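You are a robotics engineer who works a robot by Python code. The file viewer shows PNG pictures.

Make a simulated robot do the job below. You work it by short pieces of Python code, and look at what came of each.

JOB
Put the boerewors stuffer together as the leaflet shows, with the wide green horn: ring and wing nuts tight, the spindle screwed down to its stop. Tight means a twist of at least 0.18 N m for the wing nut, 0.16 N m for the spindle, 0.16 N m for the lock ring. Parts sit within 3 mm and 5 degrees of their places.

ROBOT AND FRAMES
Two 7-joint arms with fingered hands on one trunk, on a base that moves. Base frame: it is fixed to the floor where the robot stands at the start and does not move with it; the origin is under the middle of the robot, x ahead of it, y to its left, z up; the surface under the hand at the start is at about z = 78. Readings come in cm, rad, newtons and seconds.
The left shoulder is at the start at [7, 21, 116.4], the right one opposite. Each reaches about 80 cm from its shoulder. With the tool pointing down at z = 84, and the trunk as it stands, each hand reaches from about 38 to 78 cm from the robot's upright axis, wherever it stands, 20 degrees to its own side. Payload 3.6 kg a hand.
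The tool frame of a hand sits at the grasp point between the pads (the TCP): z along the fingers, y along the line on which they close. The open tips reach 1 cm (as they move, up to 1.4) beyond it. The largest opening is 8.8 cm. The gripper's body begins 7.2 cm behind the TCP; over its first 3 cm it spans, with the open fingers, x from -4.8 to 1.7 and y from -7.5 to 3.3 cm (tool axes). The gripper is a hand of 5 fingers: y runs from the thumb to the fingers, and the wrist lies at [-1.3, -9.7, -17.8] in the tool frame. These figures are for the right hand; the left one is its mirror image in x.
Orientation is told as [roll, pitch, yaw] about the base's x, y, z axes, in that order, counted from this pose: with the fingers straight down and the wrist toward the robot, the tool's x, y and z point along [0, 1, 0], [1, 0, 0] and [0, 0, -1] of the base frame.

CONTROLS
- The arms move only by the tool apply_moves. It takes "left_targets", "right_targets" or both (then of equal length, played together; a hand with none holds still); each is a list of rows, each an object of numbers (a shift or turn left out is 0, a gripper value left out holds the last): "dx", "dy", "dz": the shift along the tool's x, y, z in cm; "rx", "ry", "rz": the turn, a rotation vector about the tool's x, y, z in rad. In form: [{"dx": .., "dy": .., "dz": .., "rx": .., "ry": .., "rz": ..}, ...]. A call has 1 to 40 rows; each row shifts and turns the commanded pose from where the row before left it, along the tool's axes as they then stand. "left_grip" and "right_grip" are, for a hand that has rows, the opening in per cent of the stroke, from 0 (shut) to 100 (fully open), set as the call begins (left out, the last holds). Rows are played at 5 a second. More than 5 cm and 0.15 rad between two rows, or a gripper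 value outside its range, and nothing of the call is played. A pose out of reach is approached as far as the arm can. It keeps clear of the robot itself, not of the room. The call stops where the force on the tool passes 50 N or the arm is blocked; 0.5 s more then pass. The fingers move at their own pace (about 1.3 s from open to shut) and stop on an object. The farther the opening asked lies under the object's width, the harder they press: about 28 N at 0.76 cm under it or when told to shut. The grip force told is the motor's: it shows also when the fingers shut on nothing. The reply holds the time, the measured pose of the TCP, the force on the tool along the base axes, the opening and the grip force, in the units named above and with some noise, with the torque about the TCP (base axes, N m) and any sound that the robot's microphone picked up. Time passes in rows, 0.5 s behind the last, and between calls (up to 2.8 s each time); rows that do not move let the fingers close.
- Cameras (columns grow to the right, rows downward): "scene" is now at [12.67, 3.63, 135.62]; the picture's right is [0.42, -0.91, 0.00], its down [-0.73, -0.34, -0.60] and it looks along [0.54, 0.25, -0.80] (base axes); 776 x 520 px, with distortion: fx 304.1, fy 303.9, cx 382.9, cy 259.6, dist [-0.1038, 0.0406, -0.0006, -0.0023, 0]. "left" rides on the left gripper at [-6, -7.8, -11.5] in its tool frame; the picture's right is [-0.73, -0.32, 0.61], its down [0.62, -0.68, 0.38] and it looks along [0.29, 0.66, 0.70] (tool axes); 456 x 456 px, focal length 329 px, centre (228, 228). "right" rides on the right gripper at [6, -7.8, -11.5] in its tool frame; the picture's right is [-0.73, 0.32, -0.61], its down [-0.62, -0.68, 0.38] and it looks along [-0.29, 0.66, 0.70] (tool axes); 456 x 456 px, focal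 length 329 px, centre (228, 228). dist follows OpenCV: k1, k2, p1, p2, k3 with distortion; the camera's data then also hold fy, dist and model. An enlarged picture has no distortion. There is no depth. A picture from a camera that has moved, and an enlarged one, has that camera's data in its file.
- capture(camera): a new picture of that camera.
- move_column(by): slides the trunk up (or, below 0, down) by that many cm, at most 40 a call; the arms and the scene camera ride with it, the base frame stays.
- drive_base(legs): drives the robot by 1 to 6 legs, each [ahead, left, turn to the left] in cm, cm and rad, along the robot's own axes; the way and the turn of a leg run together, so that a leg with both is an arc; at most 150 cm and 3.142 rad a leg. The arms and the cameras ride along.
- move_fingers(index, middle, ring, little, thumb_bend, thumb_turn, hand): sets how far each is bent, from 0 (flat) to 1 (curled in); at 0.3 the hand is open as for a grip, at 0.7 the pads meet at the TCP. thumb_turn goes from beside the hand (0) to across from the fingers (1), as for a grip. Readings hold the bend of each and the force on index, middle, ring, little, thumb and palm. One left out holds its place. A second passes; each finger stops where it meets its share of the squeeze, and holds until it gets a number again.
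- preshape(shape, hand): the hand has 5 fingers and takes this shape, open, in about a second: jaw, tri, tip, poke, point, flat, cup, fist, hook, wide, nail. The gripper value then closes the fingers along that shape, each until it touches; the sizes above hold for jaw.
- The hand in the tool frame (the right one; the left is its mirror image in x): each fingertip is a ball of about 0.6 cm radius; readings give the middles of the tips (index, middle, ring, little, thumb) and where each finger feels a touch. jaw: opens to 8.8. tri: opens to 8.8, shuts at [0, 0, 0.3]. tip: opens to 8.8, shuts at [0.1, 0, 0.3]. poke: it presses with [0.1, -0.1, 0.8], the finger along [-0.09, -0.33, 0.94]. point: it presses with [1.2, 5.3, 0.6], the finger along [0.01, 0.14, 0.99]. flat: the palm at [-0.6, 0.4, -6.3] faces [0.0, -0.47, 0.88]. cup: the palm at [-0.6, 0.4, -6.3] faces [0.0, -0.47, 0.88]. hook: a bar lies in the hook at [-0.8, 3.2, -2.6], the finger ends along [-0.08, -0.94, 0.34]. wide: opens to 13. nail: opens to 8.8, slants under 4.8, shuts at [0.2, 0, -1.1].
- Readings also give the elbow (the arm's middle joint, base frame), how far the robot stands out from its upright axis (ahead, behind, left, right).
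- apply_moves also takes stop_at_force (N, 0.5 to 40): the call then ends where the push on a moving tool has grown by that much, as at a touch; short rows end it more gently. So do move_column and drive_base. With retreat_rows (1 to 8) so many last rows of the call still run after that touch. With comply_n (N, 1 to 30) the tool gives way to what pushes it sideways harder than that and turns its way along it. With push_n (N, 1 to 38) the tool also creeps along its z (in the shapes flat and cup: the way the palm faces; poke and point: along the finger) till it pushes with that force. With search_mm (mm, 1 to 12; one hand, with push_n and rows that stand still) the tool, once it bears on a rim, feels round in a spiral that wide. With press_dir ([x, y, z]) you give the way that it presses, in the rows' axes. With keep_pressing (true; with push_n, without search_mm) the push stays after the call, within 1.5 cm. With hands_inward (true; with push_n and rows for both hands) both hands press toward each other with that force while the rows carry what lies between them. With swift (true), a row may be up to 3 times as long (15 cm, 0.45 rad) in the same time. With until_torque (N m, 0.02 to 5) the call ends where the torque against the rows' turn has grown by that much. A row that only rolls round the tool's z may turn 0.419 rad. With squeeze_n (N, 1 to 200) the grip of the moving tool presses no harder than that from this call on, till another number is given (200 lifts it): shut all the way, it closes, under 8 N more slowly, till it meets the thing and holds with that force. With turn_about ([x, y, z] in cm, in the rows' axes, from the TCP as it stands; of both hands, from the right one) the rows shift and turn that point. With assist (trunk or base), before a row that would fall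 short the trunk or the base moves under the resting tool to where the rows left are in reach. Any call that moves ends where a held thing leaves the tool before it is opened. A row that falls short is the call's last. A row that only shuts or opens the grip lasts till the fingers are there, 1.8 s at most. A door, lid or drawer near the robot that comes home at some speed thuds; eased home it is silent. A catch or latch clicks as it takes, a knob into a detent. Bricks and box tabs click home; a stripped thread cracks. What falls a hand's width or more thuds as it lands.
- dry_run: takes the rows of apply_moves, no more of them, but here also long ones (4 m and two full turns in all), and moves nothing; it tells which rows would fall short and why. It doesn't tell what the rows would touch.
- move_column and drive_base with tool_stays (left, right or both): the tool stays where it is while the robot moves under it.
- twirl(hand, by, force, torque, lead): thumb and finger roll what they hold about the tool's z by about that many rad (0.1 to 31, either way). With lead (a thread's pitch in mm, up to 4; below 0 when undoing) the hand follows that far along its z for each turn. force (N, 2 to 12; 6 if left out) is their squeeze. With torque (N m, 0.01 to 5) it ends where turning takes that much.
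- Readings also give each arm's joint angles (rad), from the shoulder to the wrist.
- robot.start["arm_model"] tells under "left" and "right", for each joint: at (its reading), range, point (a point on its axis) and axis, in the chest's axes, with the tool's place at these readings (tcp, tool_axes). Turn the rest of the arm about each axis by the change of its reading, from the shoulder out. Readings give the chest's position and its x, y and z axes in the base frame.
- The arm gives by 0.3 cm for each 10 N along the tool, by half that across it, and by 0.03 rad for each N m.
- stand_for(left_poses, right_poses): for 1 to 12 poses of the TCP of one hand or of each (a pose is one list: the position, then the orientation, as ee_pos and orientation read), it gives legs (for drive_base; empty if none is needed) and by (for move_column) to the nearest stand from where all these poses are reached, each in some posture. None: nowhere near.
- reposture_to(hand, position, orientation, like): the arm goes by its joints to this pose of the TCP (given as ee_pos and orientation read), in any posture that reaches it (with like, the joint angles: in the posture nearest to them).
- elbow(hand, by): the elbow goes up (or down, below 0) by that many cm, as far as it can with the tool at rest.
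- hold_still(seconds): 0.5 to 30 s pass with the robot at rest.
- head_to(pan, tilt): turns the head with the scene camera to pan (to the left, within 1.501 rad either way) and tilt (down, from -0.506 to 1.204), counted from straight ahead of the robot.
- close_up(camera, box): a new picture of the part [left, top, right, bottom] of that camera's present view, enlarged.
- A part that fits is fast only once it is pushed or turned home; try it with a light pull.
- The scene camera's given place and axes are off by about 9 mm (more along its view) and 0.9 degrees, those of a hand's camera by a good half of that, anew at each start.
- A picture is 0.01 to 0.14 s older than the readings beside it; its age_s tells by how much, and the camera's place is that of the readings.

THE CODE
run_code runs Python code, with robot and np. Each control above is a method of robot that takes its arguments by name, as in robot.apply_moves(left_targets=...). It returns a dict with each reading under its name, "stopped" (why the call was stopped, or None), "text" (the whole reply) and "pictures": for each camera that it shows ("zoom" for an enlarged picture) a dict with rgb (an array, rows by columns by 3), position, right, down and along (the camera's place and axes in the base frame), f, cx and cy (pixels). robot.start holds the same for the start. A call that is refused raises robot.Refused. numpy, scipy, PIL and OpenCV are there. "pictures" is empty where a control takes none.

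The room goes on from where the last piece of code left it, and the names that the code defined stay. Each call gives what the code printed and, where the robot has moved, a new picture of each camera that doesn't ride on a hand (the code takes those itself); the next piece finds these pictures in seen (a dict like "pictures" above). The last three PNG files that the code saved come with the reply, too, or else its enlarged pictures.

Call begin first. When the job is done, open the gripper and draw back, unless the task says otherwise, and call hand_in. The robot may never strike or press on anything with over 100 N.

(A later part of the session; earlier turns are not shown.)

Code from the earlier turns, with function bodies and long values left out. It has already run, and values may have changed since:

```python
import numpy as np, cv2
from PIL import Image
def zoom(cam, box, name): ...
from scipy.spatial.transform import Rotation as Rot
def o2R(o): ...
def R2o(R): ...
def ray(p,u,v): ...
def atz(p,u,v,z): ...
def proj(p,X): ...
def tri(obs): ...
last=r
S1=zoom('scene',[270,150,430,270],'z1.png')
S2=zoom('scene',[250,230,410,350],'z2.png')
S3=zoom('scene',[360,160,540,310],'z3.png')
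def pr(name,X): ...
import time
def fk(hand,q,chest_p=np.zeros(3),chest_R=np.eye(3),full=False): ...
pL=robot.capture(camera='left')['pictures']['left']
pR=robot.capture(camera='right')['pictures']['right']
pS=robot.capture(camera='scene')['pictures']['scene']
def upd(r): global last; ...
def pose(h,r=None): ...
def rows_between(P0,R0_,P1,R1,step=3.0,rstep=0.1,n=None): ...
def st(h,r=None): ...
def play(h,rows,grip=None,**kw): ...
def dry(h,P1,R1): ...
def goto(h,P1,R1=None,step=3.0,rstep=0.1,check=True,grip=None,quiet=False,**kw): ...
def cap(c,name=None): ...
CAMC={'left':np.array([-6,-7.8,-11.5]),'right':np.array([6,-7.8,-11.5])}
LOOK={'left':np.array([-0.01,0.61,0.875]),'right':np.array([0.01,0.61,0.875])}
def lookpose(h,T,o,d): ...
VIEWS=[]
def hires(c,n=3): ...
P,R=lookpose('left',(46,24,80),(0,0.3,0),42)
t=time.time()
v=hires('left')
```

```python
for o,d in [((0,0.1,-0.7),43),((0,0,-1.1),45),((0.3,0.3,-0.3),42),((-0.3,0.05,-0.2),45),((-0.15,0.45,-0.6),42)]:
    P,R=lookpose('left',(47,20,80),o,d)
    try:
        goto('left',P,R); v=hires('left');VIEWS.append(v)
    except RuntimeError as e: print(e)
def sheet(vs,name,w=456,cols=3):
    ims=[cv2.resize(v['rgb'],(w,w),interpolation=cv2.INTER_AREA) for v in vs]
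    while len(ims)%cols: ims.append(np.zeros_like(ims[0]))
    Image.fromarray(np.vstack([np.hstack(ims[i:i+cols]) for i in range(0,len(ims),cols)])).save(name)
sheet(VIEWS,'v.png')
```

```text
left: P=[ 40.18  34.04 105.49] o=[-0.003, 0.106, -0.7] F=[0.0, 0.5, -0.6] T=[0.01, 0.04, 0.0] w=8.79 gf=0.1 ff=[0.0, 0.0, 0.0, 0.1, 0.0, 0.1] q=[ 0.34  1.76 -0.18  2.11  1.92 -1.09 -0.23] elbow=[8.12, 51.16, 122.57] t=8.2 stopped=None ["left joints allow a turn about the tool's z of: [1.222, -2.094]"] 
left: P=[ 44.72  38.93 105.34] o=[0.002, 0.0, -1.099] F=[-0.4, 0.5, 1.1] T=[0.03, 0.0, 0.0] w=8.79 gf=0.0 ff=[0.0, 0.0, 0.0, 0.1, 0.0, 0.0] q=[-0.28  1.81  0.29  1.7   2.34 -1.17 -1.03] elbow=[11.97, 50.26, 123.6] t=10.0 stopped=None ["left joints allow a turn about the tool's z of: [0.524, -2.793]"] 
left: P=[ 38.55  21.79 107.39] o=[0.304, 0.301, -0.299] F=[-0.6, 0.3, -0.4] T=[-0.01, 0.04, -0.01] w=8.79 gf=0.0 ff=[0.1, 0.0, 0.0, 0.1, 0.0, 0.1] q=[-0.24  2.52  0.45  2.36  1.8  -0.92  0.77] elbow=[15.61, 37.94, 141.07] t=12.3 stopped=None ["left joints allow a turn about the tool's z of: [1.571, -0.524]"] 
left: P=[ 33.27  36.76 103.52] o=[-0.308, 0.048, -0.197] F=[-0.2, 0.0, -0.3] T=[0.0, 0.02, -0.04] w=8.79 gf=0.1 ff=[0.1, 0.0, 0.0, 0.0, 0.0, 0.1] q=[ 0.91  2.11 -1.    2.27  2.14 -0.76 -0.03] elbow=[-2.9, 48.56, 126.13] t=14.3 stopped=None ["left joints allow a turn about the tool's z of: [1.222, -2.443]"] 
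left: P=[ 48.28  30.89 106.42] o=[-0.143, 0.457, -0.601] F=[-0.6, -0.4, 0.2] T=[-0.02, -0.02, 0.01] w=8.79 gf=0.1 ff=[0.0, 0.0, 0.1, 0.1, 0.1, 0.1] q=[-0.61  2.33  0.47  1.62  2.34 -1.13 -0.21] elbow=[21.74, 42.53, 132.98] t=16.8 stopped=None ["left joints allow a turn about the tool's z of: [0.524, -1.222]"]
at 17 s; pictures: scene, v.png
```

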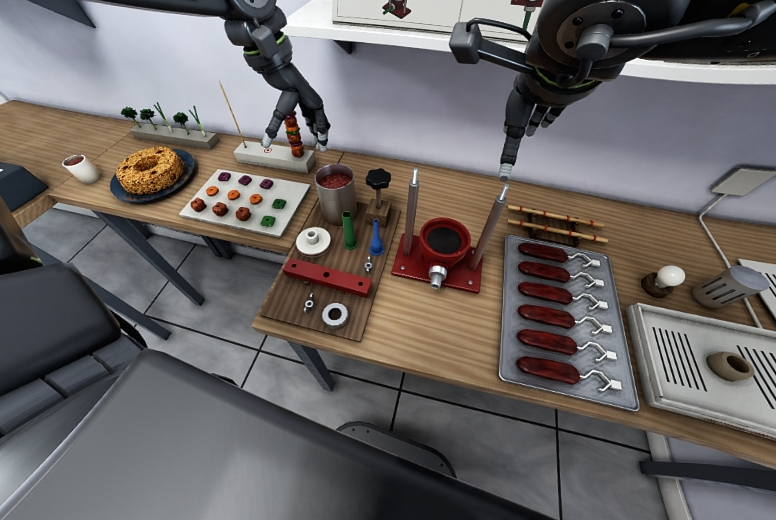

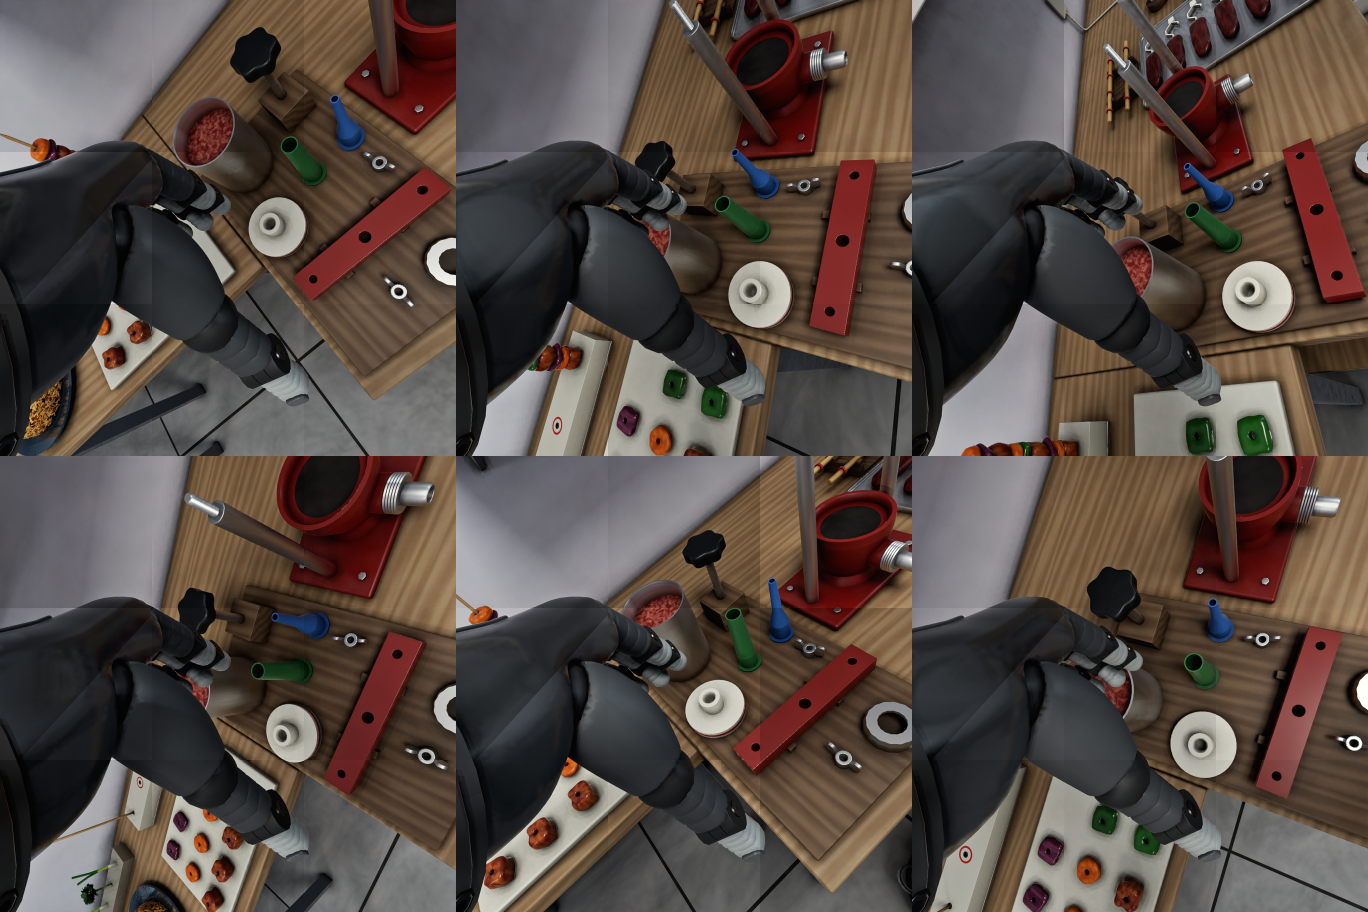

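```python
goto('left',[42,40,115],o2R([0,0.1,-0.2]))
n0=len(VIEWS)
VIEWS.append(hires('right'))
for T,o,d in [((50,10,82),(0,0.3,0),45),((48,12,82),(-0.3,0.3,0.3),43),((48,12,82),(-0.1,0.3,0.8),46),((48,14,82),(0,0.1,0.7),46),((42,18,82),(0.1,0.25,0.5),42),((46,14,82),(-0.3,0.2,-0.2),44)]:
    P,R=lookpose('right',T,o,d); print(P)
    if P[0]>41 and P[2]<109: print('skip');continue
    try:
        goto('right',P,R); v=hires('right');VIEWS.append(v)
    except RuntimeError as e: print(e)
sheet(VIEWS[n0:],'v.png')
```

```text
left: P=[ 41.87  39.94 114.99] o=[-0.003, 0.096, -0.2] F=[0.9, 0.6, -0.2] T=[0.04, -0.01, -0.02] w=8.79 gf=0.0 ff=[0.1, 0.0, 0.0, 0.1, 0.0, 0.0] q=[ 0.3   2.   -0.04  1.93  1.99 -1.13  0.12] elbow=[6.07, 48.89, 129.22] t=18.5 stopped=None ["left joints allow a turn about the tool's z of: [1.047, -1.571]"] 
[ 40.38   3.58 111.58]
right: P=[ 40.18   3.51 111.7 ] o=[-0.001, 0.299, 0.001] F=[0.6, -0.5, 0.2] T=[0.01, 0.0, -0.01] w=8.76 gf=0.1 ff=[0.0, 0.0, 0.0, 0.1, 0.0, 0.0] q=[ 2.36  0.24 -1.89  1.88 -1.21  1.26 -1.63] elbow=[29.06, -25.65, 137.08] t=20.4 stopped=None ["right joints allow a turn about the tool's z of: [0.873, -1.222]"] 
[ 39.35  10.28 110.47]
right: P=[ 39.21  10.22 110.42] o=[-0.297, 0.301, 0.298] F=[1.3, 0.0, -0.4] T=[-0.04, -0.03, 0.0] w=8.76 gf=0.0 ff=[0.0, 0.1, 0.0, 0.0, 0.0, 0.0] q=[ 2.33 -0.09 -1.84  1.63 -1.23  1.38 -1.99] elbow=[29.56, -15.43, 136.82] t=22.0 stopped=None ["right joints allow a turn about the tool's z of: [0.349, -0.873]"] 
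[ 43.9    2.35 113.02]
right: P=[ 44.03   2.4  113.09] o=[-0.109, 0.3, 0.798] F=[0.2, -0.3, 0.3] T=[0.02, -0.02, -0.01] w=8.76 gf=0.1 ff=[0.0, 0.1, 0.0, 0.0, 0.1, 0.0] q=[ 2.27  0.3  -1.85  1.75 -1.19  1.18 -2.62] elbow=[30.79, -27.7, 134.93] t=23.6 stopped=None ["right joints allow a turn about the tool's z of: [1.396, -0.349]"] 
[ 40.06  -1.09 109.95]
right: P=[ 40.19  -0.94 109.84] o=[0.01, 0.101, 0.7] F=[0.5, 0.4, -0.9] T=[-0.01, 0.0, 0.0] w=8.76 gf=0.1 ff=[0.0, 0.0, 0.1, 0.0, 0.1, 0.0] q=[ 2.33  0.56 -1.94  2.16 -1.42  0.92 -2.24] elbow=[27.33, -34.9, 134.64] t=24.9 stopped=None ["right joints allow a turn about the tool's z of: [1.92, -0.524]"] 
[ 37.18   5.51 107.52]
right: P=[ 37.07   5.43 107.54] o=[0.093, 0.256, 0.499] F=[-0.6, 0.6, -1.5] T=[-0.03, -0.01, -0.02] w=8.76 gf=0.1 ff=[0.0, 0.1, 0.0, 0.0, 0.1, 0.1] q=[ 2.31  0.3  -1.91  2.06 -1.32  0.96 -1.91] elbow=[29.97, -27.25, 136.03] t=26.0 stopped=None ["right joints allow a turn about the tool's z of: [1.222, -0.873]"] 
[ 34.49  17.5  110.33]
DRY: right hand would fall short: row 5 (row 5: the arm would meet the robot's body; short by 2.4 cm and 0.14 rad; no clear posture reaches the last pose from here; it does with the base 7.1 cm ahead and 7.1 to the left; it does with the tool turned by [0.244, -0.052, -0.052] rad about the base axes; with assist the robot looks for a place from which the rows are in reach)
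right fingertips at the last pose, as now bent (base frame): [[39.3, 16.9, 109.1], [39.2, 15.5, 109.4], [39.1, 14.3, 110.1], [39.1, 13.5, 112.0], [29.7, 18.4, 111.3]]
not in reach
at 26 s; pictures: scene, v.png
```

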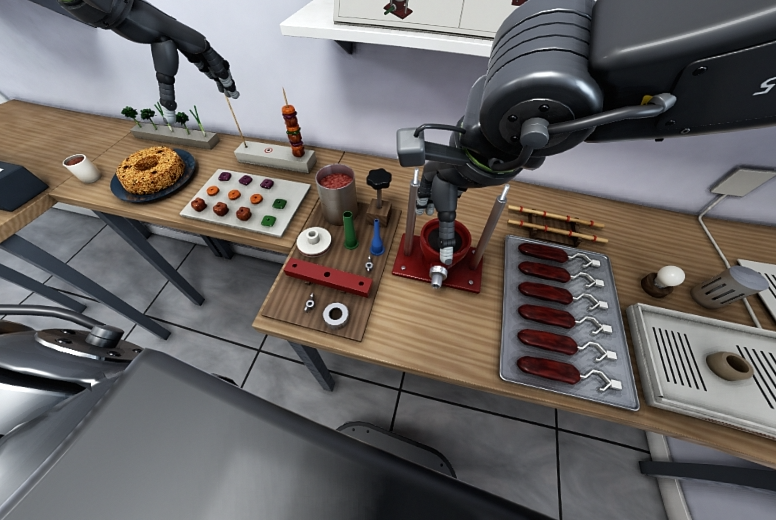

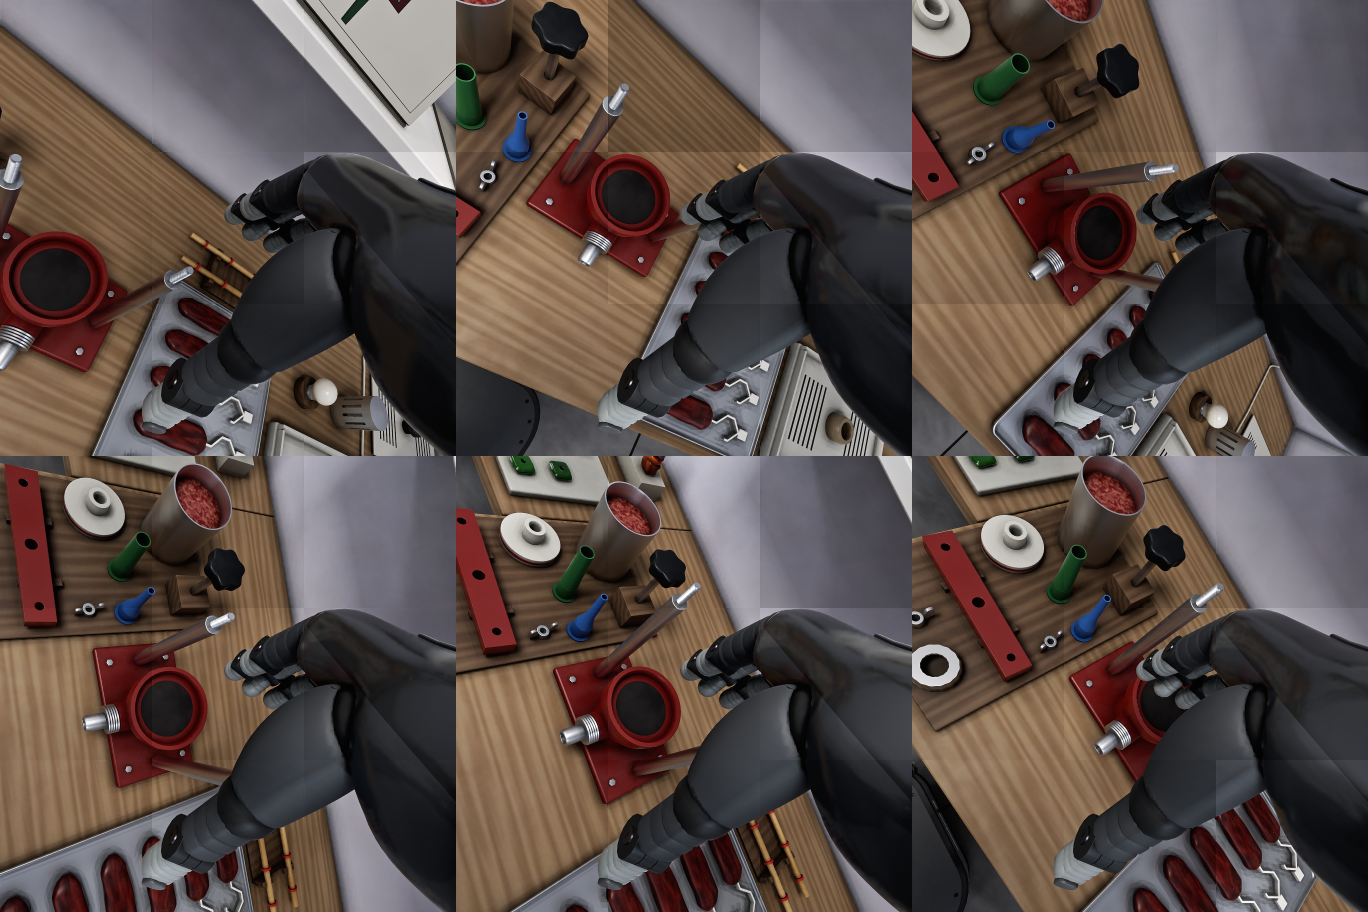

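```python
from scipy.optimize import least_squares
for s in (S1,S2,S3): s['cam']='scene'
ALLV=VIEWS+[S1,S2,S3]
def axes(p):
    M=np.array([p['right'],p['down'],p['along']]).T
    U,_,Vt=np.linalg.svd(M); return U@Vt
def ortho(p,z,x0,x1,y0,y1,res):
    xs=np.arange(x1,x0,-res);ys=np.arange(y1,y0,-res)
    Y,X=np.meshgrid(ys,xs)
    uv=proj(p,np.stack([X.ravel(),Y.ravel(),np.full(X.size,z)],1)).reshape(X.shape+(2,)).astype(np.float32)-0.5
    return cv2.remap(p['rgb'],uv[...,0],uv[...,1],cv2.INTER_LINEAR),uv+0.5
sift=cv2.SIFT_create(contrastThreshold=0.015)
FE=[]
for p in ALLV:
    im,uv=ortho(p,80,22,78,-25,55,0.04)
    g=cv2.createCLAHE(2.0,(8,8)).apply(cv2.cvtColor(im,cv2.COLOR_RGB2GRAY))
    H,W=p['rgb'].shape[:2]
    m=((uv[...,0]>8)&(uv[...,0]<W-8)&(uv[...,1]>8)&(uv[...,1]<H-8)).astype(np.uint8)
    k,d=sift.detectAndCompute(g,m)
    pts=np.array([q.pt for q in k])-0.25
    X=np.stack([78-pts[:,1]*0.04,55-pts[:,0]*0.04,np.full(len(pts),80.)],1)
    u=proj(p,X); n=np.stack([(u[:,0]-p['cx'])/p['f'],(u[:,1]-p['cy'])/p['f'],np.ones(len(u))],1)
    FE.append((n/np.linalg.norm(n,axis=1)[:,None],d,X,np.array([q.angle for q in k]),np.array([q.size for q in k])))
print([len(f[0]) for f in FE])
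bf=cv2.BFMatcher()
MM=[]
for i in range(len(ALLV)):
    for j in range(i+1,len(ALLV)):
        ms=bf.knnMatch(FE[i][1],FE[j][1],k=2)
        for a,b in ms:
            if a.distance<0.72*b.distance:
                qi,qj=a.queryIdx,a.trainIdx
                if np.linalg.norm(FE[i][2][qi]-FE[j][2][qj])<4 and abs((FE[i][3][qi]-FE[j][3][qj]+180)%360-180)<15 and FE[i][4][qi]<40:
                    MM.append((i,j,*FE[i][0][qi],*FE[j][0][qj],*FE[i][2][qi]))
MM=np.array(MM);print(len(MM))
cnt=np.zeros((len(ALLV),)*2,int)
for m in MM: cnt[int(m[0]),int(m[1])]+=1
print(cnt)
```

```text
[3500, 3437, 3521, 2905, 3767, 3094, 2277, 3640, 3737, 4807, 4934, 5266, 2637, 1435, 3550]
6515
[[  0 103  37  85  52  61   1  10  88  24  19  36  23  23   8]
 [  0   0 124  58 156  67  13  18  24  23  22  27  20  16  19]
 [  0   0   0  21  40  46   6  26  30  27  28  34   6  15  19]
 [  0   0   0   0  37  33   6  45 110  72  54 120  95  55  59]
 [  0   0   0   0   0  25   9   4   9   5   8  14   8  25  21]
 [  0   0   0   0   0   0  16  22  22  24  16  10   8  11   8]
 [  0   0   0   0   0   0   0  53  19  76  24  19   5   1  43]
 [  0   0   0   0   0   0   0   0  76 127  59  96  41  20  57]
 [  0   0   0   0   0   0   0   0   0  73  43  69  25  24  34]
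 [  0   0   0   0   0   0   0   0   0   0 513 522  41  39  47]
 [  0   0   0   0   0   0   0   0   0   0   0 565  48  56  96]
 [  0   0   0   0   0   0   0   0   0   0   0   0 397  77 190]
 [  0   0   0   0   0   0   0   0   0   0   0   0   0 116 319]
 [  0   0   0   0   0   0   0   0   0   0   0   0   0   0  99]
 [  0   0   0   0   0   0   0   0   0   0   0   0   0   0   0]]
at 26 s; pictures: none, as the robot has not moved
```

```python
CI={'left':0,'right':1,'scene':2}
NV=len(ALLV)
A0=np.array([axes(p) for p in ALLV]);C0=np.array([p['position'] for p in ALLV]);ci=np.array([CI[p['cam']] for p in ALLV])
I=MM[:,0].astype(int);J=MM[:,1].astype(int)
keep=~((ci[I]==2)&(ci[J]==2))
def cams(x):
    c=x[:18].reshape(3,6); v=x[18:].reshape(-1,6)[np.minimum(np.arange(NV),12)]
    A=A0@Rot.from_rotvec(c[ci,3:]+v[:,3:]).as_matrix()
    C=C0+np.einsum('nij,nj->ni',A0,c[ci,:3]+v[:,:3])
    return A,C
def epi(x,sel):
    A,C=cams(x);i=I[sel];j=J[sel]
    a=np.einsum('nij,nj->ni',A[i],MM[sel,2:5]);b=np.einsum('nij,nj->ni',A[j],MM[sel,5:8])
    B=C[j]-C[i];B/=np.linalg.norm(B,axis=1)[:,None]
    na=np.cross(B,a);nb=np.cross(B,b)
    e=np.sum(na*b,1)/np.sqrt(np.sum(na*na,1)+np.sum(nb*nb,1))
    return e
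wt=1/np.sqrt(np.maximum(1,cnt[I,J]/40))
def res(x,sel,s):
    e=epi(x,sel)/s
    e=np.sign(e)*np.sqrt(np.log1p(e*e))*wt[sel]*s/0.0006 if s<0.002 else np.sign(e)*np.sqrt(np.log1p(e*e))*wt[sel]
    c=x[:18].reshape(3,6)/np.array([[.5]*3+[.009]*3]*2+[[.9]*3+[.016]*3])
    v=x[18:].reshape(-1,6)/np.array([.035]*3+[.0008]*3)
    return np.concatenate([e,c.ravel(),v.ravel()])
x=np.zeros(18+13*6)
for s in (0.01,0.004,0.0015,0.0006,0.0006):
    sel=keep&(np.abs(epi(x,slice(None)))<max(6*s,0.003))
    o=least_squares(res,x,args=(sel,s),x_scale=np.tile([1,1,1,.02,.02,.02],16));x=o.x
    print(s,sel.sum(),np.median(np.abs(epi(x,sel))))
cov=np.linalg.inv(o.jac.T@o.jac)
np.set_printoptions(precision=4);print(x[:18].reshape(3,6));print(np.sqrt(np.diag(cov))[:18].reshape(3,6));print(x[18:].reshape(-1,6));np.set_printoptions(precision=2)
```

```text
code14:15: RuntimeWarning: invalid value encountered in divide
  B=C[j]-C[i];B/=np.linalg.norm(B,axis=1)[:,None]
0.01 5981 0.0006516932547460526
0.004 5953 0.00045470101241349694
0.0015 5840 0.0002094809946625449
0.0006 5643 0.00018779488208882776
0.0006 5641 0.00018756685195993168
[[-0.5307  0.6623 -0.7293 -0.0016 -0.004   0.0025]
 [ 0.4878 -0.1734 -0.1834 -0.0037  0.0105 -0.0027]
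 [-0.1524  0.304  -0.295  -0.0059  0.0028 -0.001 ]]
[[0.0617 0.0457 0.091  0.001  0.0009 0.0011]
 [0.0586 0.0501 0.0923 0.0011 0.0009 0.0011]
 [0.0802 0.084  0.1378 0.0013 0.0014 0.0013]]
[[-0.0439 -0.0484  0.0624 -0.0002 -0.0007 -0.0016]
 [ 0.0024 -0.0276  0.0455  0.001   0.0005 -0.    ]
 [-0.0321 -0.0259 -0.0095  0.0007 -0.0014 -0.0004]
 [ 0.0292  0.005  -0.1074  0.0006  0.0003  0.0009]
 [-0.0103  0.0417 -0.0703 -0.0008  0.0002  0.0018]
 [ 0.0521  0.0584  0.0756 -0.0013  0.0011 -0.0007]
 [-0.0239 -0.015  -0.0218  0.0002 -0.0005  0.0009]
 [-0.0771  0.0062  0.0028 -0.0005 -0.0013  0.0008]
 [ 0.0439 -0.0386  0.088  -0.0007  0.0007  0.0009]
 [ 0.002   0.0604 -0.0197 -0.0006 -0.0002  0.0019]
 [ 0.0231  0.0154 -0.0058 -0.0006  0.0002 -0.0009]
 [ 0.0345 -0.0293 -0.0444  0.0021  0.0011 -0.0036]
 [-0.0002  0.0005 -0.0004 -0.      0.     -0.    ]]
at 26 s; pictures: none, as the robot has not moved
```

```python
CAL={k:x[:18].reshape(3,6)[i].copy() for k,i in CI.items()}
def fix(p,cam=None):
    cam=cam or p['cam']; q=dict(p); A=axes(p); c=CAL[cam]
    q['position']=np.array(p['position'])+A@c[:3]; A=A@Rot.from_rotvec(c[3:]).as_matrix()
    q['right'],q['down'],q['along']=A.T; q['cam']=cam; q['raw']=p
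    return q
A,C=cams(x); V=[]
for k,p in enumerate(ALLV):
    q=dict(p);q['position']=C[k];q['right'],q['down'],q['along']=A[k].T;V.append(q)
sel=keep&(np.abs(epi(x,slice(None)))<0.0005)
PT=[]
for m in MM[sel]:
    i,j=int(m[0]),int(m[1]);a=A[i]@m[2:5];b=A[j]@m[5:8]
    if a@b>np.cos(0.2): continue
    t=np.linalg.lstsq(np.stack([a,-b],1),C[j]-C[i],rcond=None)[0]
    PT.append((C[i]+a*t[0]+C[j]+b*t[1])/2)
PT=np.array(PT)
for nm,(x0,x1,y0,y1) in dict(tableF=(32,45,-6,12),tableB=(63,72,-5,15),board=(31,38,23,34),board2=(45,56,17,30)).items():
    s=(PT[:,0]>x0)&(PT[:,0]<x1)&(PT[:,1]>y0)&(PT[:,1]<y1)&(PT[:,2]<79.5)&(PT[:,2]>77)
    print(nm,s.sum(),np.percentile(PT[s,2],[25,50,75]) if s.sum() else '')
Image.fromarray(V[1]['rgb']).save('a.png');Image.fromarray(V[9]['rgb']).save('b.png')
```

```text
tableF 148 [77.92 77.96 78.  ]
tableB 47 [77.91 77.94 78.03]
board 30 [78.76 78.78 78.82]
board2 112 [78.73 78.77 78.82]
at 26 s; pictures: a.png, b.png
```

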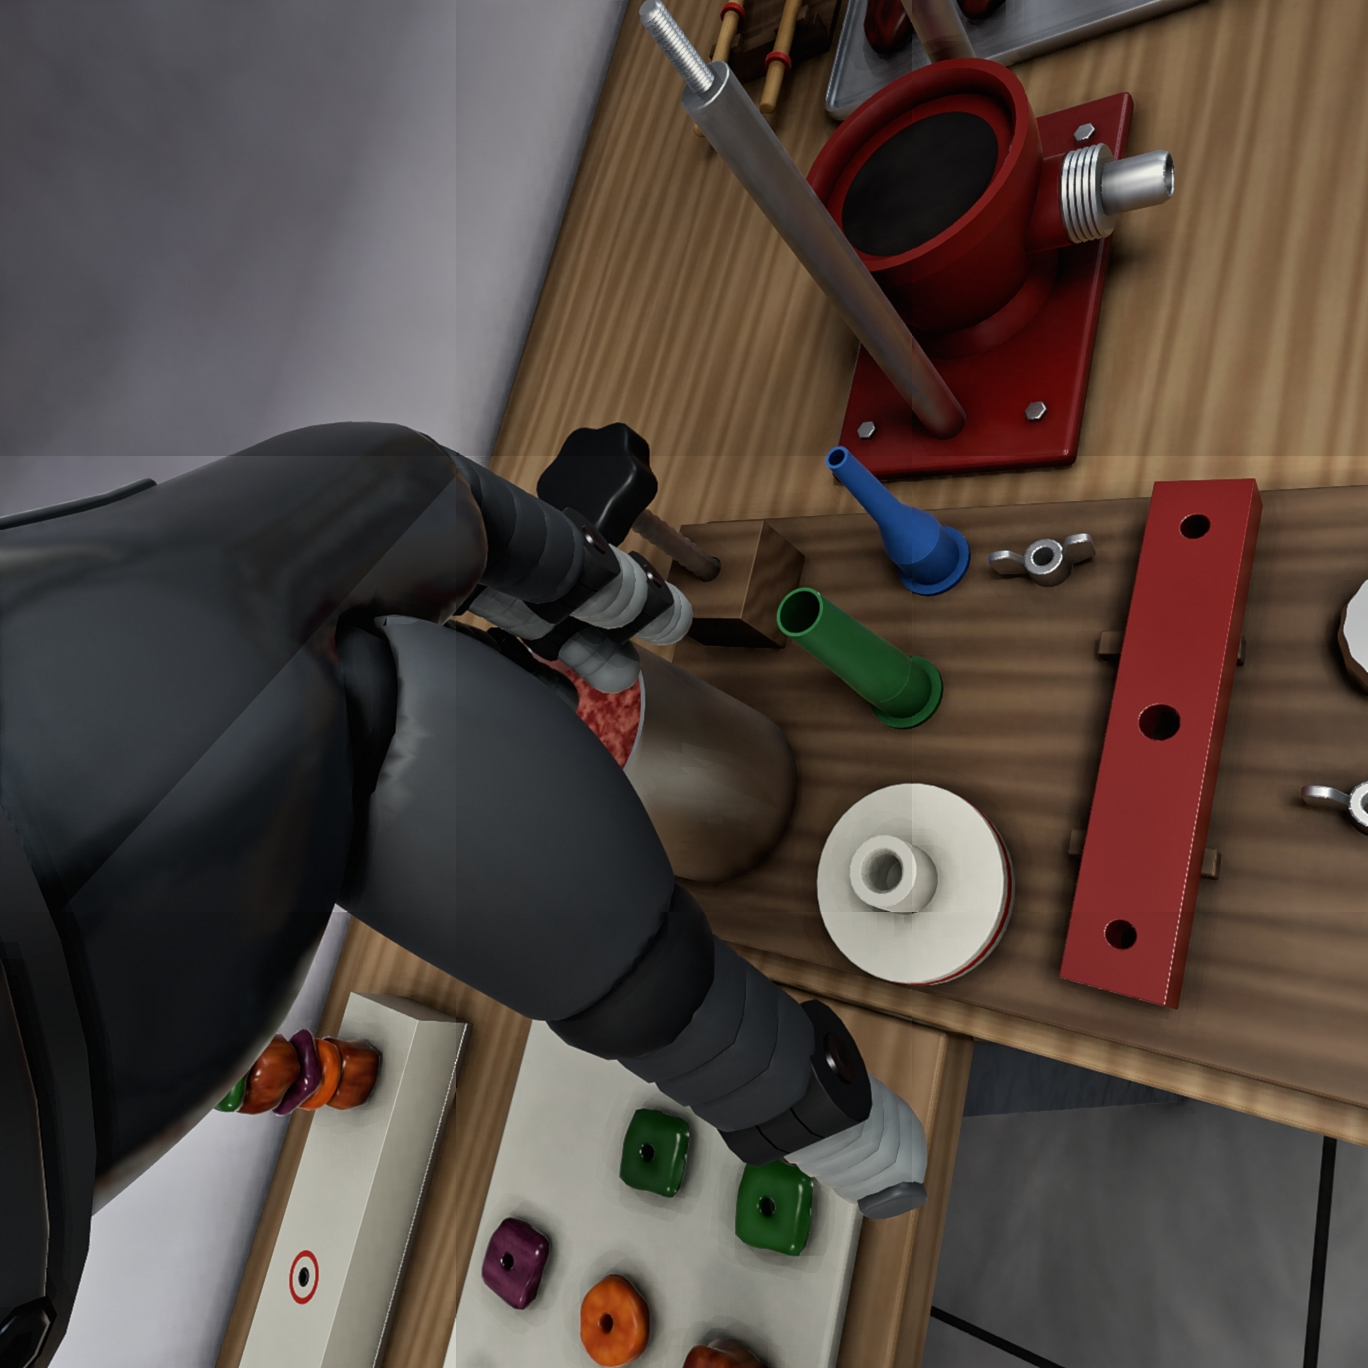

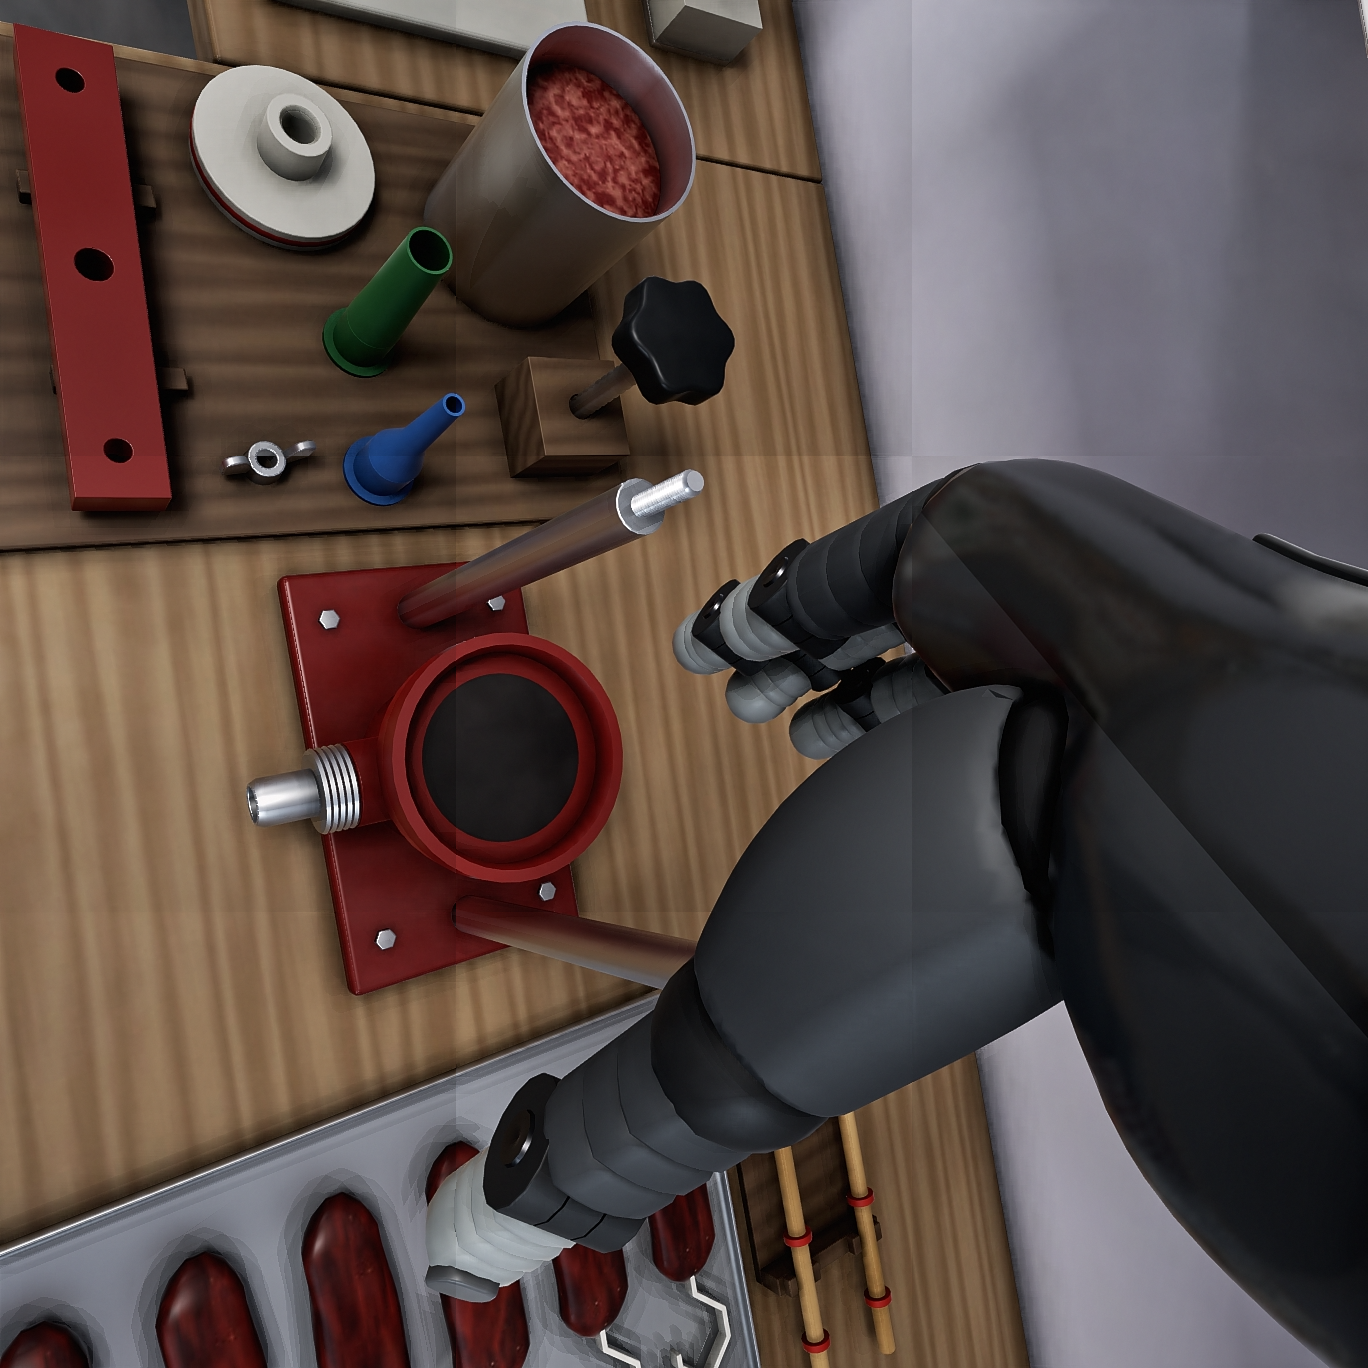

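```python
K={}
def T(name,*obs):
    X,e=tri([(V[i],u,v) for i,u,v in obs]);K[name]=X;print(name,X,np.round(e,2))
T('green top',(0,869,434),(1,800,612),(9,430,251))
T('blue top',(0,1004,296),(1,837,458),(9,454,405))
T('hub',(0,808,667),(1,883,871),(9,300,124))
T('barL',(0,939,837),(1,1121,934),(9,69,80))
T('barC',(0,1095,711),(1,1159,722),(9,93,264))
T('barR',(0,1268,569),(1,1195,526),(9,118,451))
T('nutB',(0,1138,488),(1,1044,556),(9,267,459))
T('boltFL',(0,1257,325),(1,1036,411),(9,329,620))
T('boltBL',(0,1096,220),(1,866,430),(9,497,603))
T('boltFR',(1,1085,132),(9,386,939))
T('studL',(1,652,10),(9,694,482))
T('postL sh',(1,705,82),(9,640,506))
T('spout end',(1,1169,174),(9,252,803))
T('cup floor',(1,920,182),(9,500,758))
T('knob',(0,765,155),(9,680,340))
T('barrel top',(0,612,396),(9,609,122))
T('holder hole',(0,846,286),(1,708,569),(9,581,406))
from scipy.ndimage import map_coordinates, gaussian_filter
def basis(n):
    n=np.array(n,float);n/=np.linalg.norm(n);a=np.cross(n,[0,0,1.]) if abs(n[2])<0.9 else np.cross(n,[0,1.,0]);a/=np.linalg.norm(a);return a,np.cross(n,a),n
def circ(c,r,n=(0,0,1),N=72):
    a,b,_=basis(n);t=np.linspace(0,2*np.pi,N,endpoint=False)
    return np.array(c)+r*(np.cos(t)[:,None]*a+np.sin(t)[:,None]*b)
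def draw(p,items,center=None,half=None,size=456):
    """items: list of point arrays (closed polylines). crop around 3D center with half-size in cm"""
    im=p['rgb']
    if center is not None:
        u=proj(p,center)[0];d=np.dot(np.array(center)-p['position'],p['along']);h=half*p['f']/d
    else: u=np.array(im.shape[1::-1])/2;h=im.shape[1]/2
    s=size/(2*h);M=np.array([[s,0,-(u[0]-h)*s+0.5*s-0.5],[0,s,-(u[1]-h)*s+0.5*s-0.5]])
    out=cv2.warpAffine(im,M,(size,size),flags=cv2.INTER_CUBIC)
    for k,X in enumerate(items):
        q=(proj(p,X)-(u-h))*s-0.5
        col=[(255,255,0),(0,255,255),(255,0,255),(0,255,0)][k%4]
        if len(q)>8:
            for a in q: cv2.circle(out,tuple(int(v) for v in np.round(a*16)),14,col,-1,cv2.LINE_AA,4)
        elif len(q)==1: cv2.drawMarker(out,tuple(int(v) for v in np.round(q[0])),col,cv2.MARKER_CROSS,10)
        else: cv2.polylines(out,[np.round(q*16).astype(np.int32)],True,col,1,cv2.LINE_AA,4)
    return out
def grid(ims,name,cols=3):
    ims=list(ims)
    while len(ims)%cols: ims.append(np.zeros_like(ims[0]))
    Image.fromarray(np.vstack([np.hstack(ims[i:i+cols]) for i in range(0,len(ims),cols)])).save(name)
```

```text
green top [51.5  25.07 88.79] [0.02 0.02 0.01]
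blue top [51.99 18.73 88.79] [0.02 0.02 0.01]
hub [48.46 33.12 82.64] [0.11 0.08 0.04]
barL [39.73 32.87 81.99] [0.04 0.01 0.04]
barC [40.14 25.37 82.01] [0.   0.02 0.02]
barR [40.59 17.83 81.97] [0.01 0.   0.01]
nutB [46.59 18.59 79.97] [0.03 0.03 0.02]
boltFL [48.97 11.35 79.35] [0.03 0.02 0.01]
boltBL [57.45 12.15 79.32] [0.01 0.   0.01]
boltFR [50.41 -3.62 79.4 ] [0.02 0.02]
studL [ 53.11  11.79 103.05] [0.06 0.06]
postL sh [ 53.04  11.78 100.27] [0.01 0.01]
spout end [44.29  3.42 83.62] [0.01 0.01]
cup floor [53.69  4.27 86.56] [0.01 0.01]
knob [61.09 21.48 92.25] [0.02 0.02]
barrel top [59.29 31.44 91.03] [0.02 0.02]
holder hole [61.27 21.66 83.09] [0.01 0.02 0.02]
at 26 s; pictures: none, as the robot has not moved
```

```python
def _g(p):
    if '_g' not in p: p['_g']=np.stack([gaussian_filter(np.sqrt(p['rgb'][...,k].astype(np.float32)+8),1.0) for k in range(3)])
    return p['_g']
def fitcirc(views,c,r,n=(0,0,1),ws=(0.25,0.12,0.06),freen=False,fixr=False,mask=None,fixz=False,verbose=True):
    c=np.array(c,float);n=np.array(n,float)/np.linalg.norm(n)
    for w in ws:
        obs=[]
        for p in views:
            X=circ(c,r,n,90);u=proj(p,X);t=np.roll(u,-1,0)-np.roll(u,1,0);t/=np.linalg.norm(t,axis=1)[:,None];nn=np.stack([t[:,1],-t[:,0]],1)
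            d=np.dot(c-p['position'],p['along']);wp=max(2.5,w*p['f']/d);s=np.linspace(-wp,wp,25)
            q=u[:,None]+s[None,:,None]*nn[:,None]-0.5
            H,W=p['rgb'].shape[:2];ok=(u[:,0]>wp)&(u[:,0]<W-wp)&(u[:,1]>wp)&(u[:,1]<H-wp)
            if mask is not None: ok&=mask(p,X)
            G=_g(p);pr_=np.stack([map_coordinates(G[k],[q[...,1],q[...,0]],order=1,mode='nearest') for k in range(3)],-1)
            g=np.linalg.norm(np.gradient(pr_,s,axis=1),axis=-1);k=g.argmax(1);gm=g.max(1)
            ok&=(k>0)&(k<24)&(gm>0.12)
            obs.append((p,ok,u+s[k][:,None]*nn,nn,d/p['f']))
        a,b,_=basis(n);X0=(circ(c,r,n,90)-c)/r
        def rs(z):
            R=Rot.from_rotvec(a*z[4]+b*z[5]).as_matrix()
            X=c+z[:3]+(r+z[3])*X0@R.T
            e=[np.sum((proj(p,X)-q)*nn,1)[ok]*sc for p,ok,q,nn,sc in obs]
            return np.concatenate(e+[[z[3]*(1e3 if fixr else 0),z[2]*(1e3 if fixz else 0)],z[4:6]*(0 if freen else 1e3)])
        o=least_squares(rs,np.zeros(6),loss='cauchy',f_scale=w/4);z=o.x
        c=c+z[:3];r+=z[3];n=Rot.from_rotvec(a*z[4]+b*z[5]).apply(n)
    if verbose: print('c',c,'dia %.2f'%(2*r),'n',np.round(n,3),'res %.3f'%np.median(np.abs(o.fun)),len(o.fun))
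    return c,r,n
CC={}
def F(name,ids,c,r,**k):
    print(name,end=': ');CC[name]=fitcirc([V[i] for i in ids],c,r,**k)
F('green top',[0,1,2,3,4,5,8,9,10,11],K['green top'],0.85)
F('green flange',[0,1,2,3,4,5,8,9,10,11],[51.5,25.07,79.1],1.7,ws=(0.15,0.08))
F('barrel top',[0,9,10,11,12],K['barrel top'],3.85)
F('piston disc',[0,1,2,3,4,5,9,10,11],[48.46,33.12,80.5],3.5,ws=(0.4,0.2,0.1))
F('hub out',[0,1,2,3,4,5,9,10,11],K['hub'],1.2)
F('hub in',[0,1,2,3,4,5,9,10,11],K['hub'],0.7)
F('barL',[0,1,2,3,4,5,9,10,11],K['barL'],0.5)
F('barC',[0,1,2,3,4,5,9,10,11],K['barC'],0.7)
F('barR',[0,1,2,3,4,5,9,10,11],K['barR'],0.5)
F('cup floor',[1,2,6,7,8,9,10,14],K['cup floor'],3.1)
F('cup rim',[1,2,6,7,8,9,10,14],[53.69,4.27,88.0],4.6,ws=(0.4,0.2,0.1))
F('cup rim in',[1,2,6,7,8,9,10,14],[53.69,4.27,88.0],4.1,ws=(0.2,0.1))
F('ring in',[0,4,11,13],[33.4,20.4,80.8],1.5,ws=(0.6,0.3,0.1))
F('ring out',[0,4,11,13],CC['ring in'][0],2.75,ws=(0.3,0.1))
F('nutB out',[0,1,2,3,4,5,8,9,10,11],K['nutB'],0.8,ws=(0.15,0.08))
F('nutB in',[0,1,2,3,4,5,8,9,10,11],K['nutB'],0.45,ws=(0.15,0.08))
F('nutA out',[0,3,4,5,13],[33.7,26.5,80],0.8,ws=(0.4,0.15,0.08))
def cs(*ks): return [circ(*CC[k]) for k in ks]
grid([draw(V[9],cs('green top','green flange'),[51.5,25,84],7),draw(V[9],cs('barrel top'),K['barrel top'],6),draw(V[9],cs('piston disc','hub out','hub in'),K['hub'],6),draw(V[9],cs('cup floor','cup rim','cup rim in'),K['cup floor'],7),draw(V[11],cs('ring in','ring out'),CC['ring in'][0],4),draw(V[4],cs('nutA out'),CC['nutA out'][0],3),draw(V[1],cs('nutB out','nutB in'),K['nutB'],3),draw(V[1],cs('cup floor','cup rim','cup rim in'),K['cup floor'],7),draw(V[4],cs('ring in','ring out'),CC['ring in'][0],4)],'a.png')
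```

```text
green top: c [51.49 25.09 88.81] dia 1.67 n [ 0. -0.  1.] res 0.008 904
green flange: c [51.51 25.08 78.83] dia 3.45 n [-0. -0.  1.] res 0.014 694
barrel top: c [59.31 31.52 90.81] dia 7.69 n [ 0. -0.  1.] res 0.033 276
piston disc: c [48.47 33.15 80.33] dia 8.01 n [0. 0. 1.] res 0.008 780
hub out: c [48.46 33.15 82.54] dia 2.78 n [0. 0. 1.] res 0.009 805
hub in: c [48.47 33.16 82.58] dia 1.73 n [ 0. -0.  1.] res 0.012 739
barL: c [39.74 32.88 81.97] dia 0.97 n [0. 0. 1.] res 0.008 814
barC: c [40.16 25.37 81.96] dia 1.32 n [ 0. -0.  1.] res 0.008 814
barR: c [40.58 17.86 81.95] dia 0.97 n [ 0. -0.  1.] res 0.008 814
cup floor: c [53.58  4.16 86.52] dia 6.54 n [0. 0. 1.] res 0.020 205
cup rim: c [53.88  4.28 87.71] dia 9.40 n [-0.  0.  1.] res 0.010 611
cup rim in: c [53.66  4.29 88.11] dia 8.43 n [-0.  0.  1.] res 0.038 428
ring in: c [33.16 20.31 80.67] dia 2.70 n [-0. -0.  1.] res 0.010 320
ring out: c [33.13 20.31 80.19] dia 5.29 n [0. 0. 1.] res 0.027 219
nutB out: c [46.62 18.59 79.94] dia 1.60 n [0. 0. 1.] res 0.010 904
nutB in: c [46.62 18.59 79.95] dia 0.84 n [ 0. -0.  1.] res 0.009 904
nutA out: c [33.75 26.61 79.95] dia 1.22 n [0. 0. 1.] res 0.026 334
at 26 s; pictures: a.png
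```

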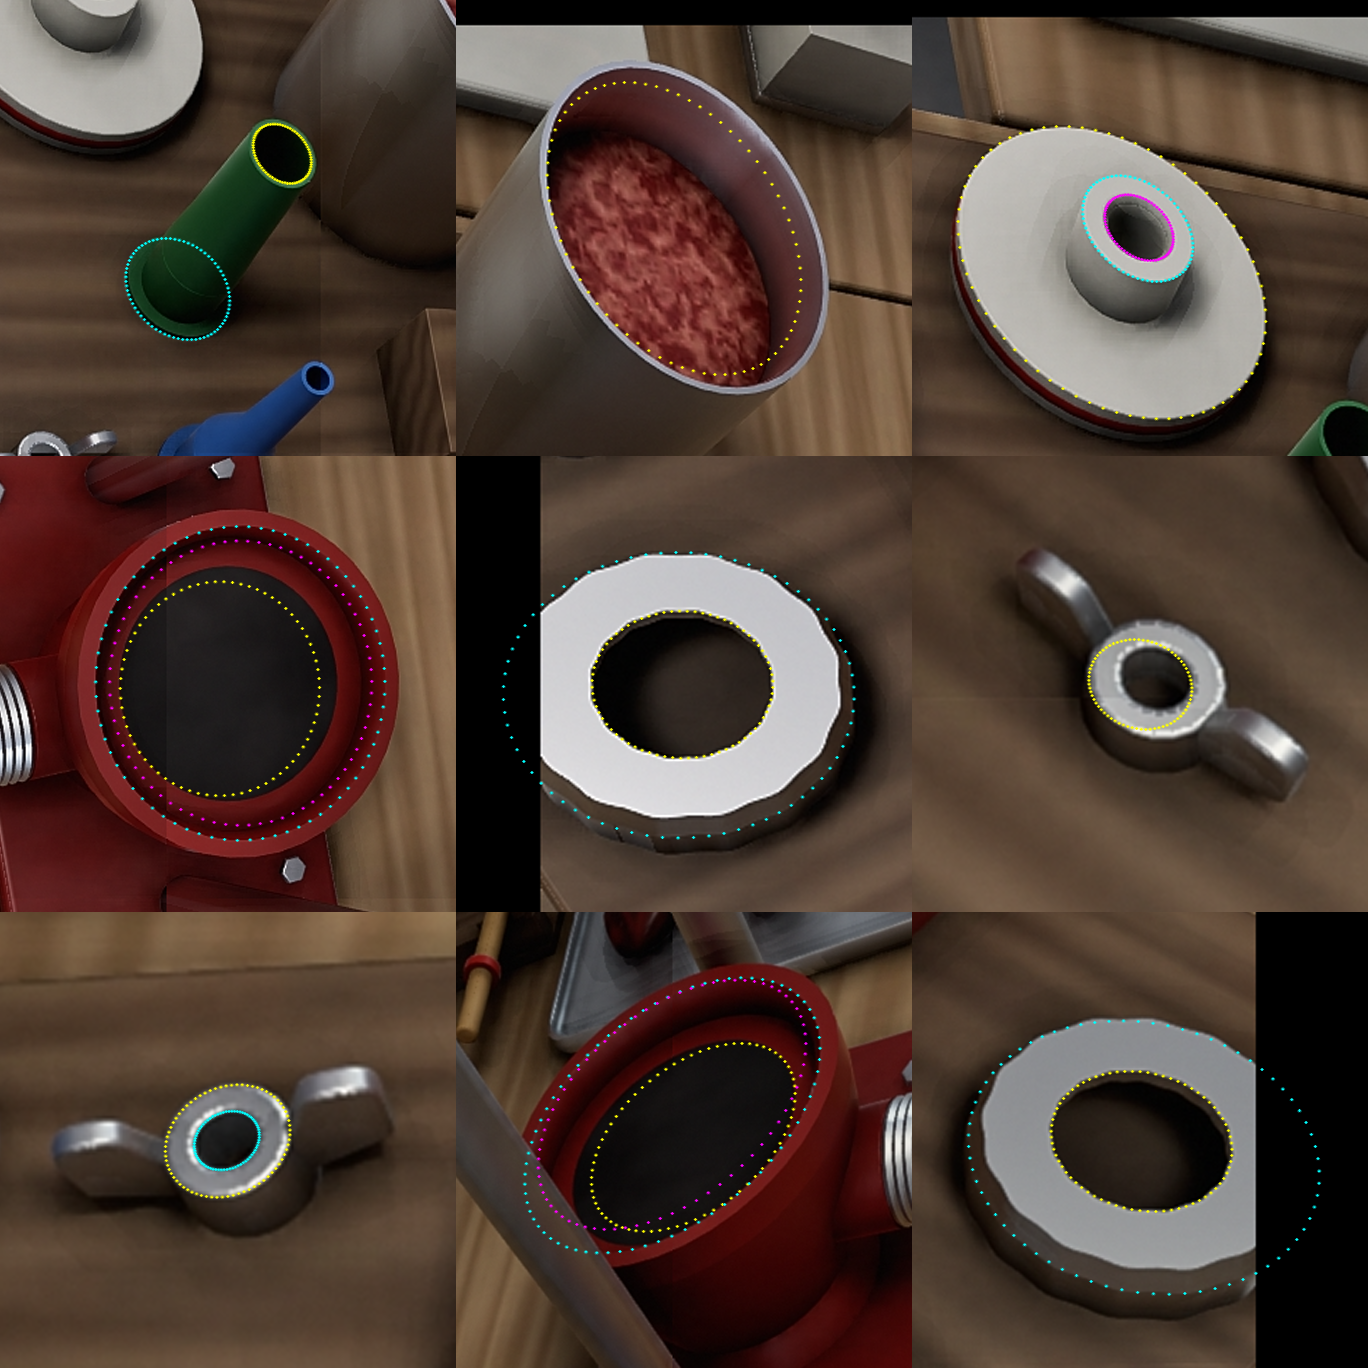

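```python
F('barrel top',[0,9,10,11,12],[59.3,31.45,91.0],4.35,ws=(0.3,0.15,0.08))
F('cup floor',[1,2,6,7,8,9,10,14],[53.69,4.27,86.56],3.55,ws=(0.2,0.1,0.06))
F('cup rim',[1,2,6,7,8,9,10,14],[53.69,4.27,88.0],5.2,ws=(0.25,0.12,0.08))
F('ring out',[0,4,11,13],CC['ring in'][0],2.55,ws=(0.15,0.1),fixz=True)
F('nutA in',[0,3,4,5,13],[33.9,26.5,79.95],0.42,ws=(0.2,0.1,0.06),fixr=True,fixz=True)
F('nutA out',[0,3,4,5,13],CC['nutA in'][0],0.8,ws=(0.12,0.08))
F('postL',[1,2,3,6,7,8,9,10,11,14],K['postL sh'],0.9,ws=(0.15,0.08))
F('postR',[6,14],[54.4,-3.2,100.27],0.9,ws=(0.3,0.15,0.08),fixz=True,fixr=True)
yaw=np.arctan2(K['boltFR'][0]-K['boltFL'][0],K['boltFL'][1]-K['boltFR'][1]);print('yaw',yaw,np.arctan2(*(K['boltBL']-K['boltFL'])[1::-1]),np.arctan2(*(K['cup floor']-K['spout end'])[1::-1]))
U=np.array([np.cos(yaw),np.sin(yaw),0]);Wv=np.array([-U[1],U[0],0]);Z=np.array([0,0,1.])
F('spout end',[1,2,7,8,10,11,14],K['spout end'],0.8,n=U,ws=(0.15,0.08))
O=np.array([*CC['cup floor'][0][:2],83.6])
items=[circ(O-U*s,r,U) for s,r in [(9.4,1.0),(7.0,1.0),(7.0,1.8),(5.5,1.8)]]
grid([draw(V[9],cs('barrel top'),K['barrel top'],6),draw(V[9],cs('cup floor','cup rim','postL'),K['cup floor'],7),draw(V[6],cs('postR'),CC['postR'][0],3)]+[draw(V[i],items,O-U*7.5,3.5) for i in (1,2,3,9,11,14)],'a.png')
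```

```text
barrel top: c [59.49 31.5  91.11] dia 8.53 n [-0. -0.  1.] res 0.028 387
cup floor: c [53.9   4.28 86.5 ] dia 7.21 n [ 0. -0.  1.] res 0.009 690
cup rim: c [53.9   4.28 87.69] dia 10.43 n [-0. -0.  1.] res 0.009 683
ring out: c [33.16 20.31 80.67] dia 4.84 n [0. 0. 1.] res 0.015 278
nutA in: c [33.68 26.42 79.95] dia 0.84 n [-0.  0.  1.] res 0.009 454
nutA out: c [33.67 26.42 79.94] dia 1.59 n [-0. -0.  1.] res 0.012 454
postL: c [ 53.15  11.78 100.14] dia 1.81 n [-0.  0.  1.] res 0.019 820
postR: c [ 54.52  -3.16 100.27] dia 1.80 n [-0.  0.  1.] res 0.018 176
yaw 0.09568224815696935 0.0939778368874857 0.08929235094905212
spout end: c [44.32  3.35 83.57] dia 1.43 n [0.99 0.1  0.  ] res 0.025 605
at 26 s; pictures: a.png
```

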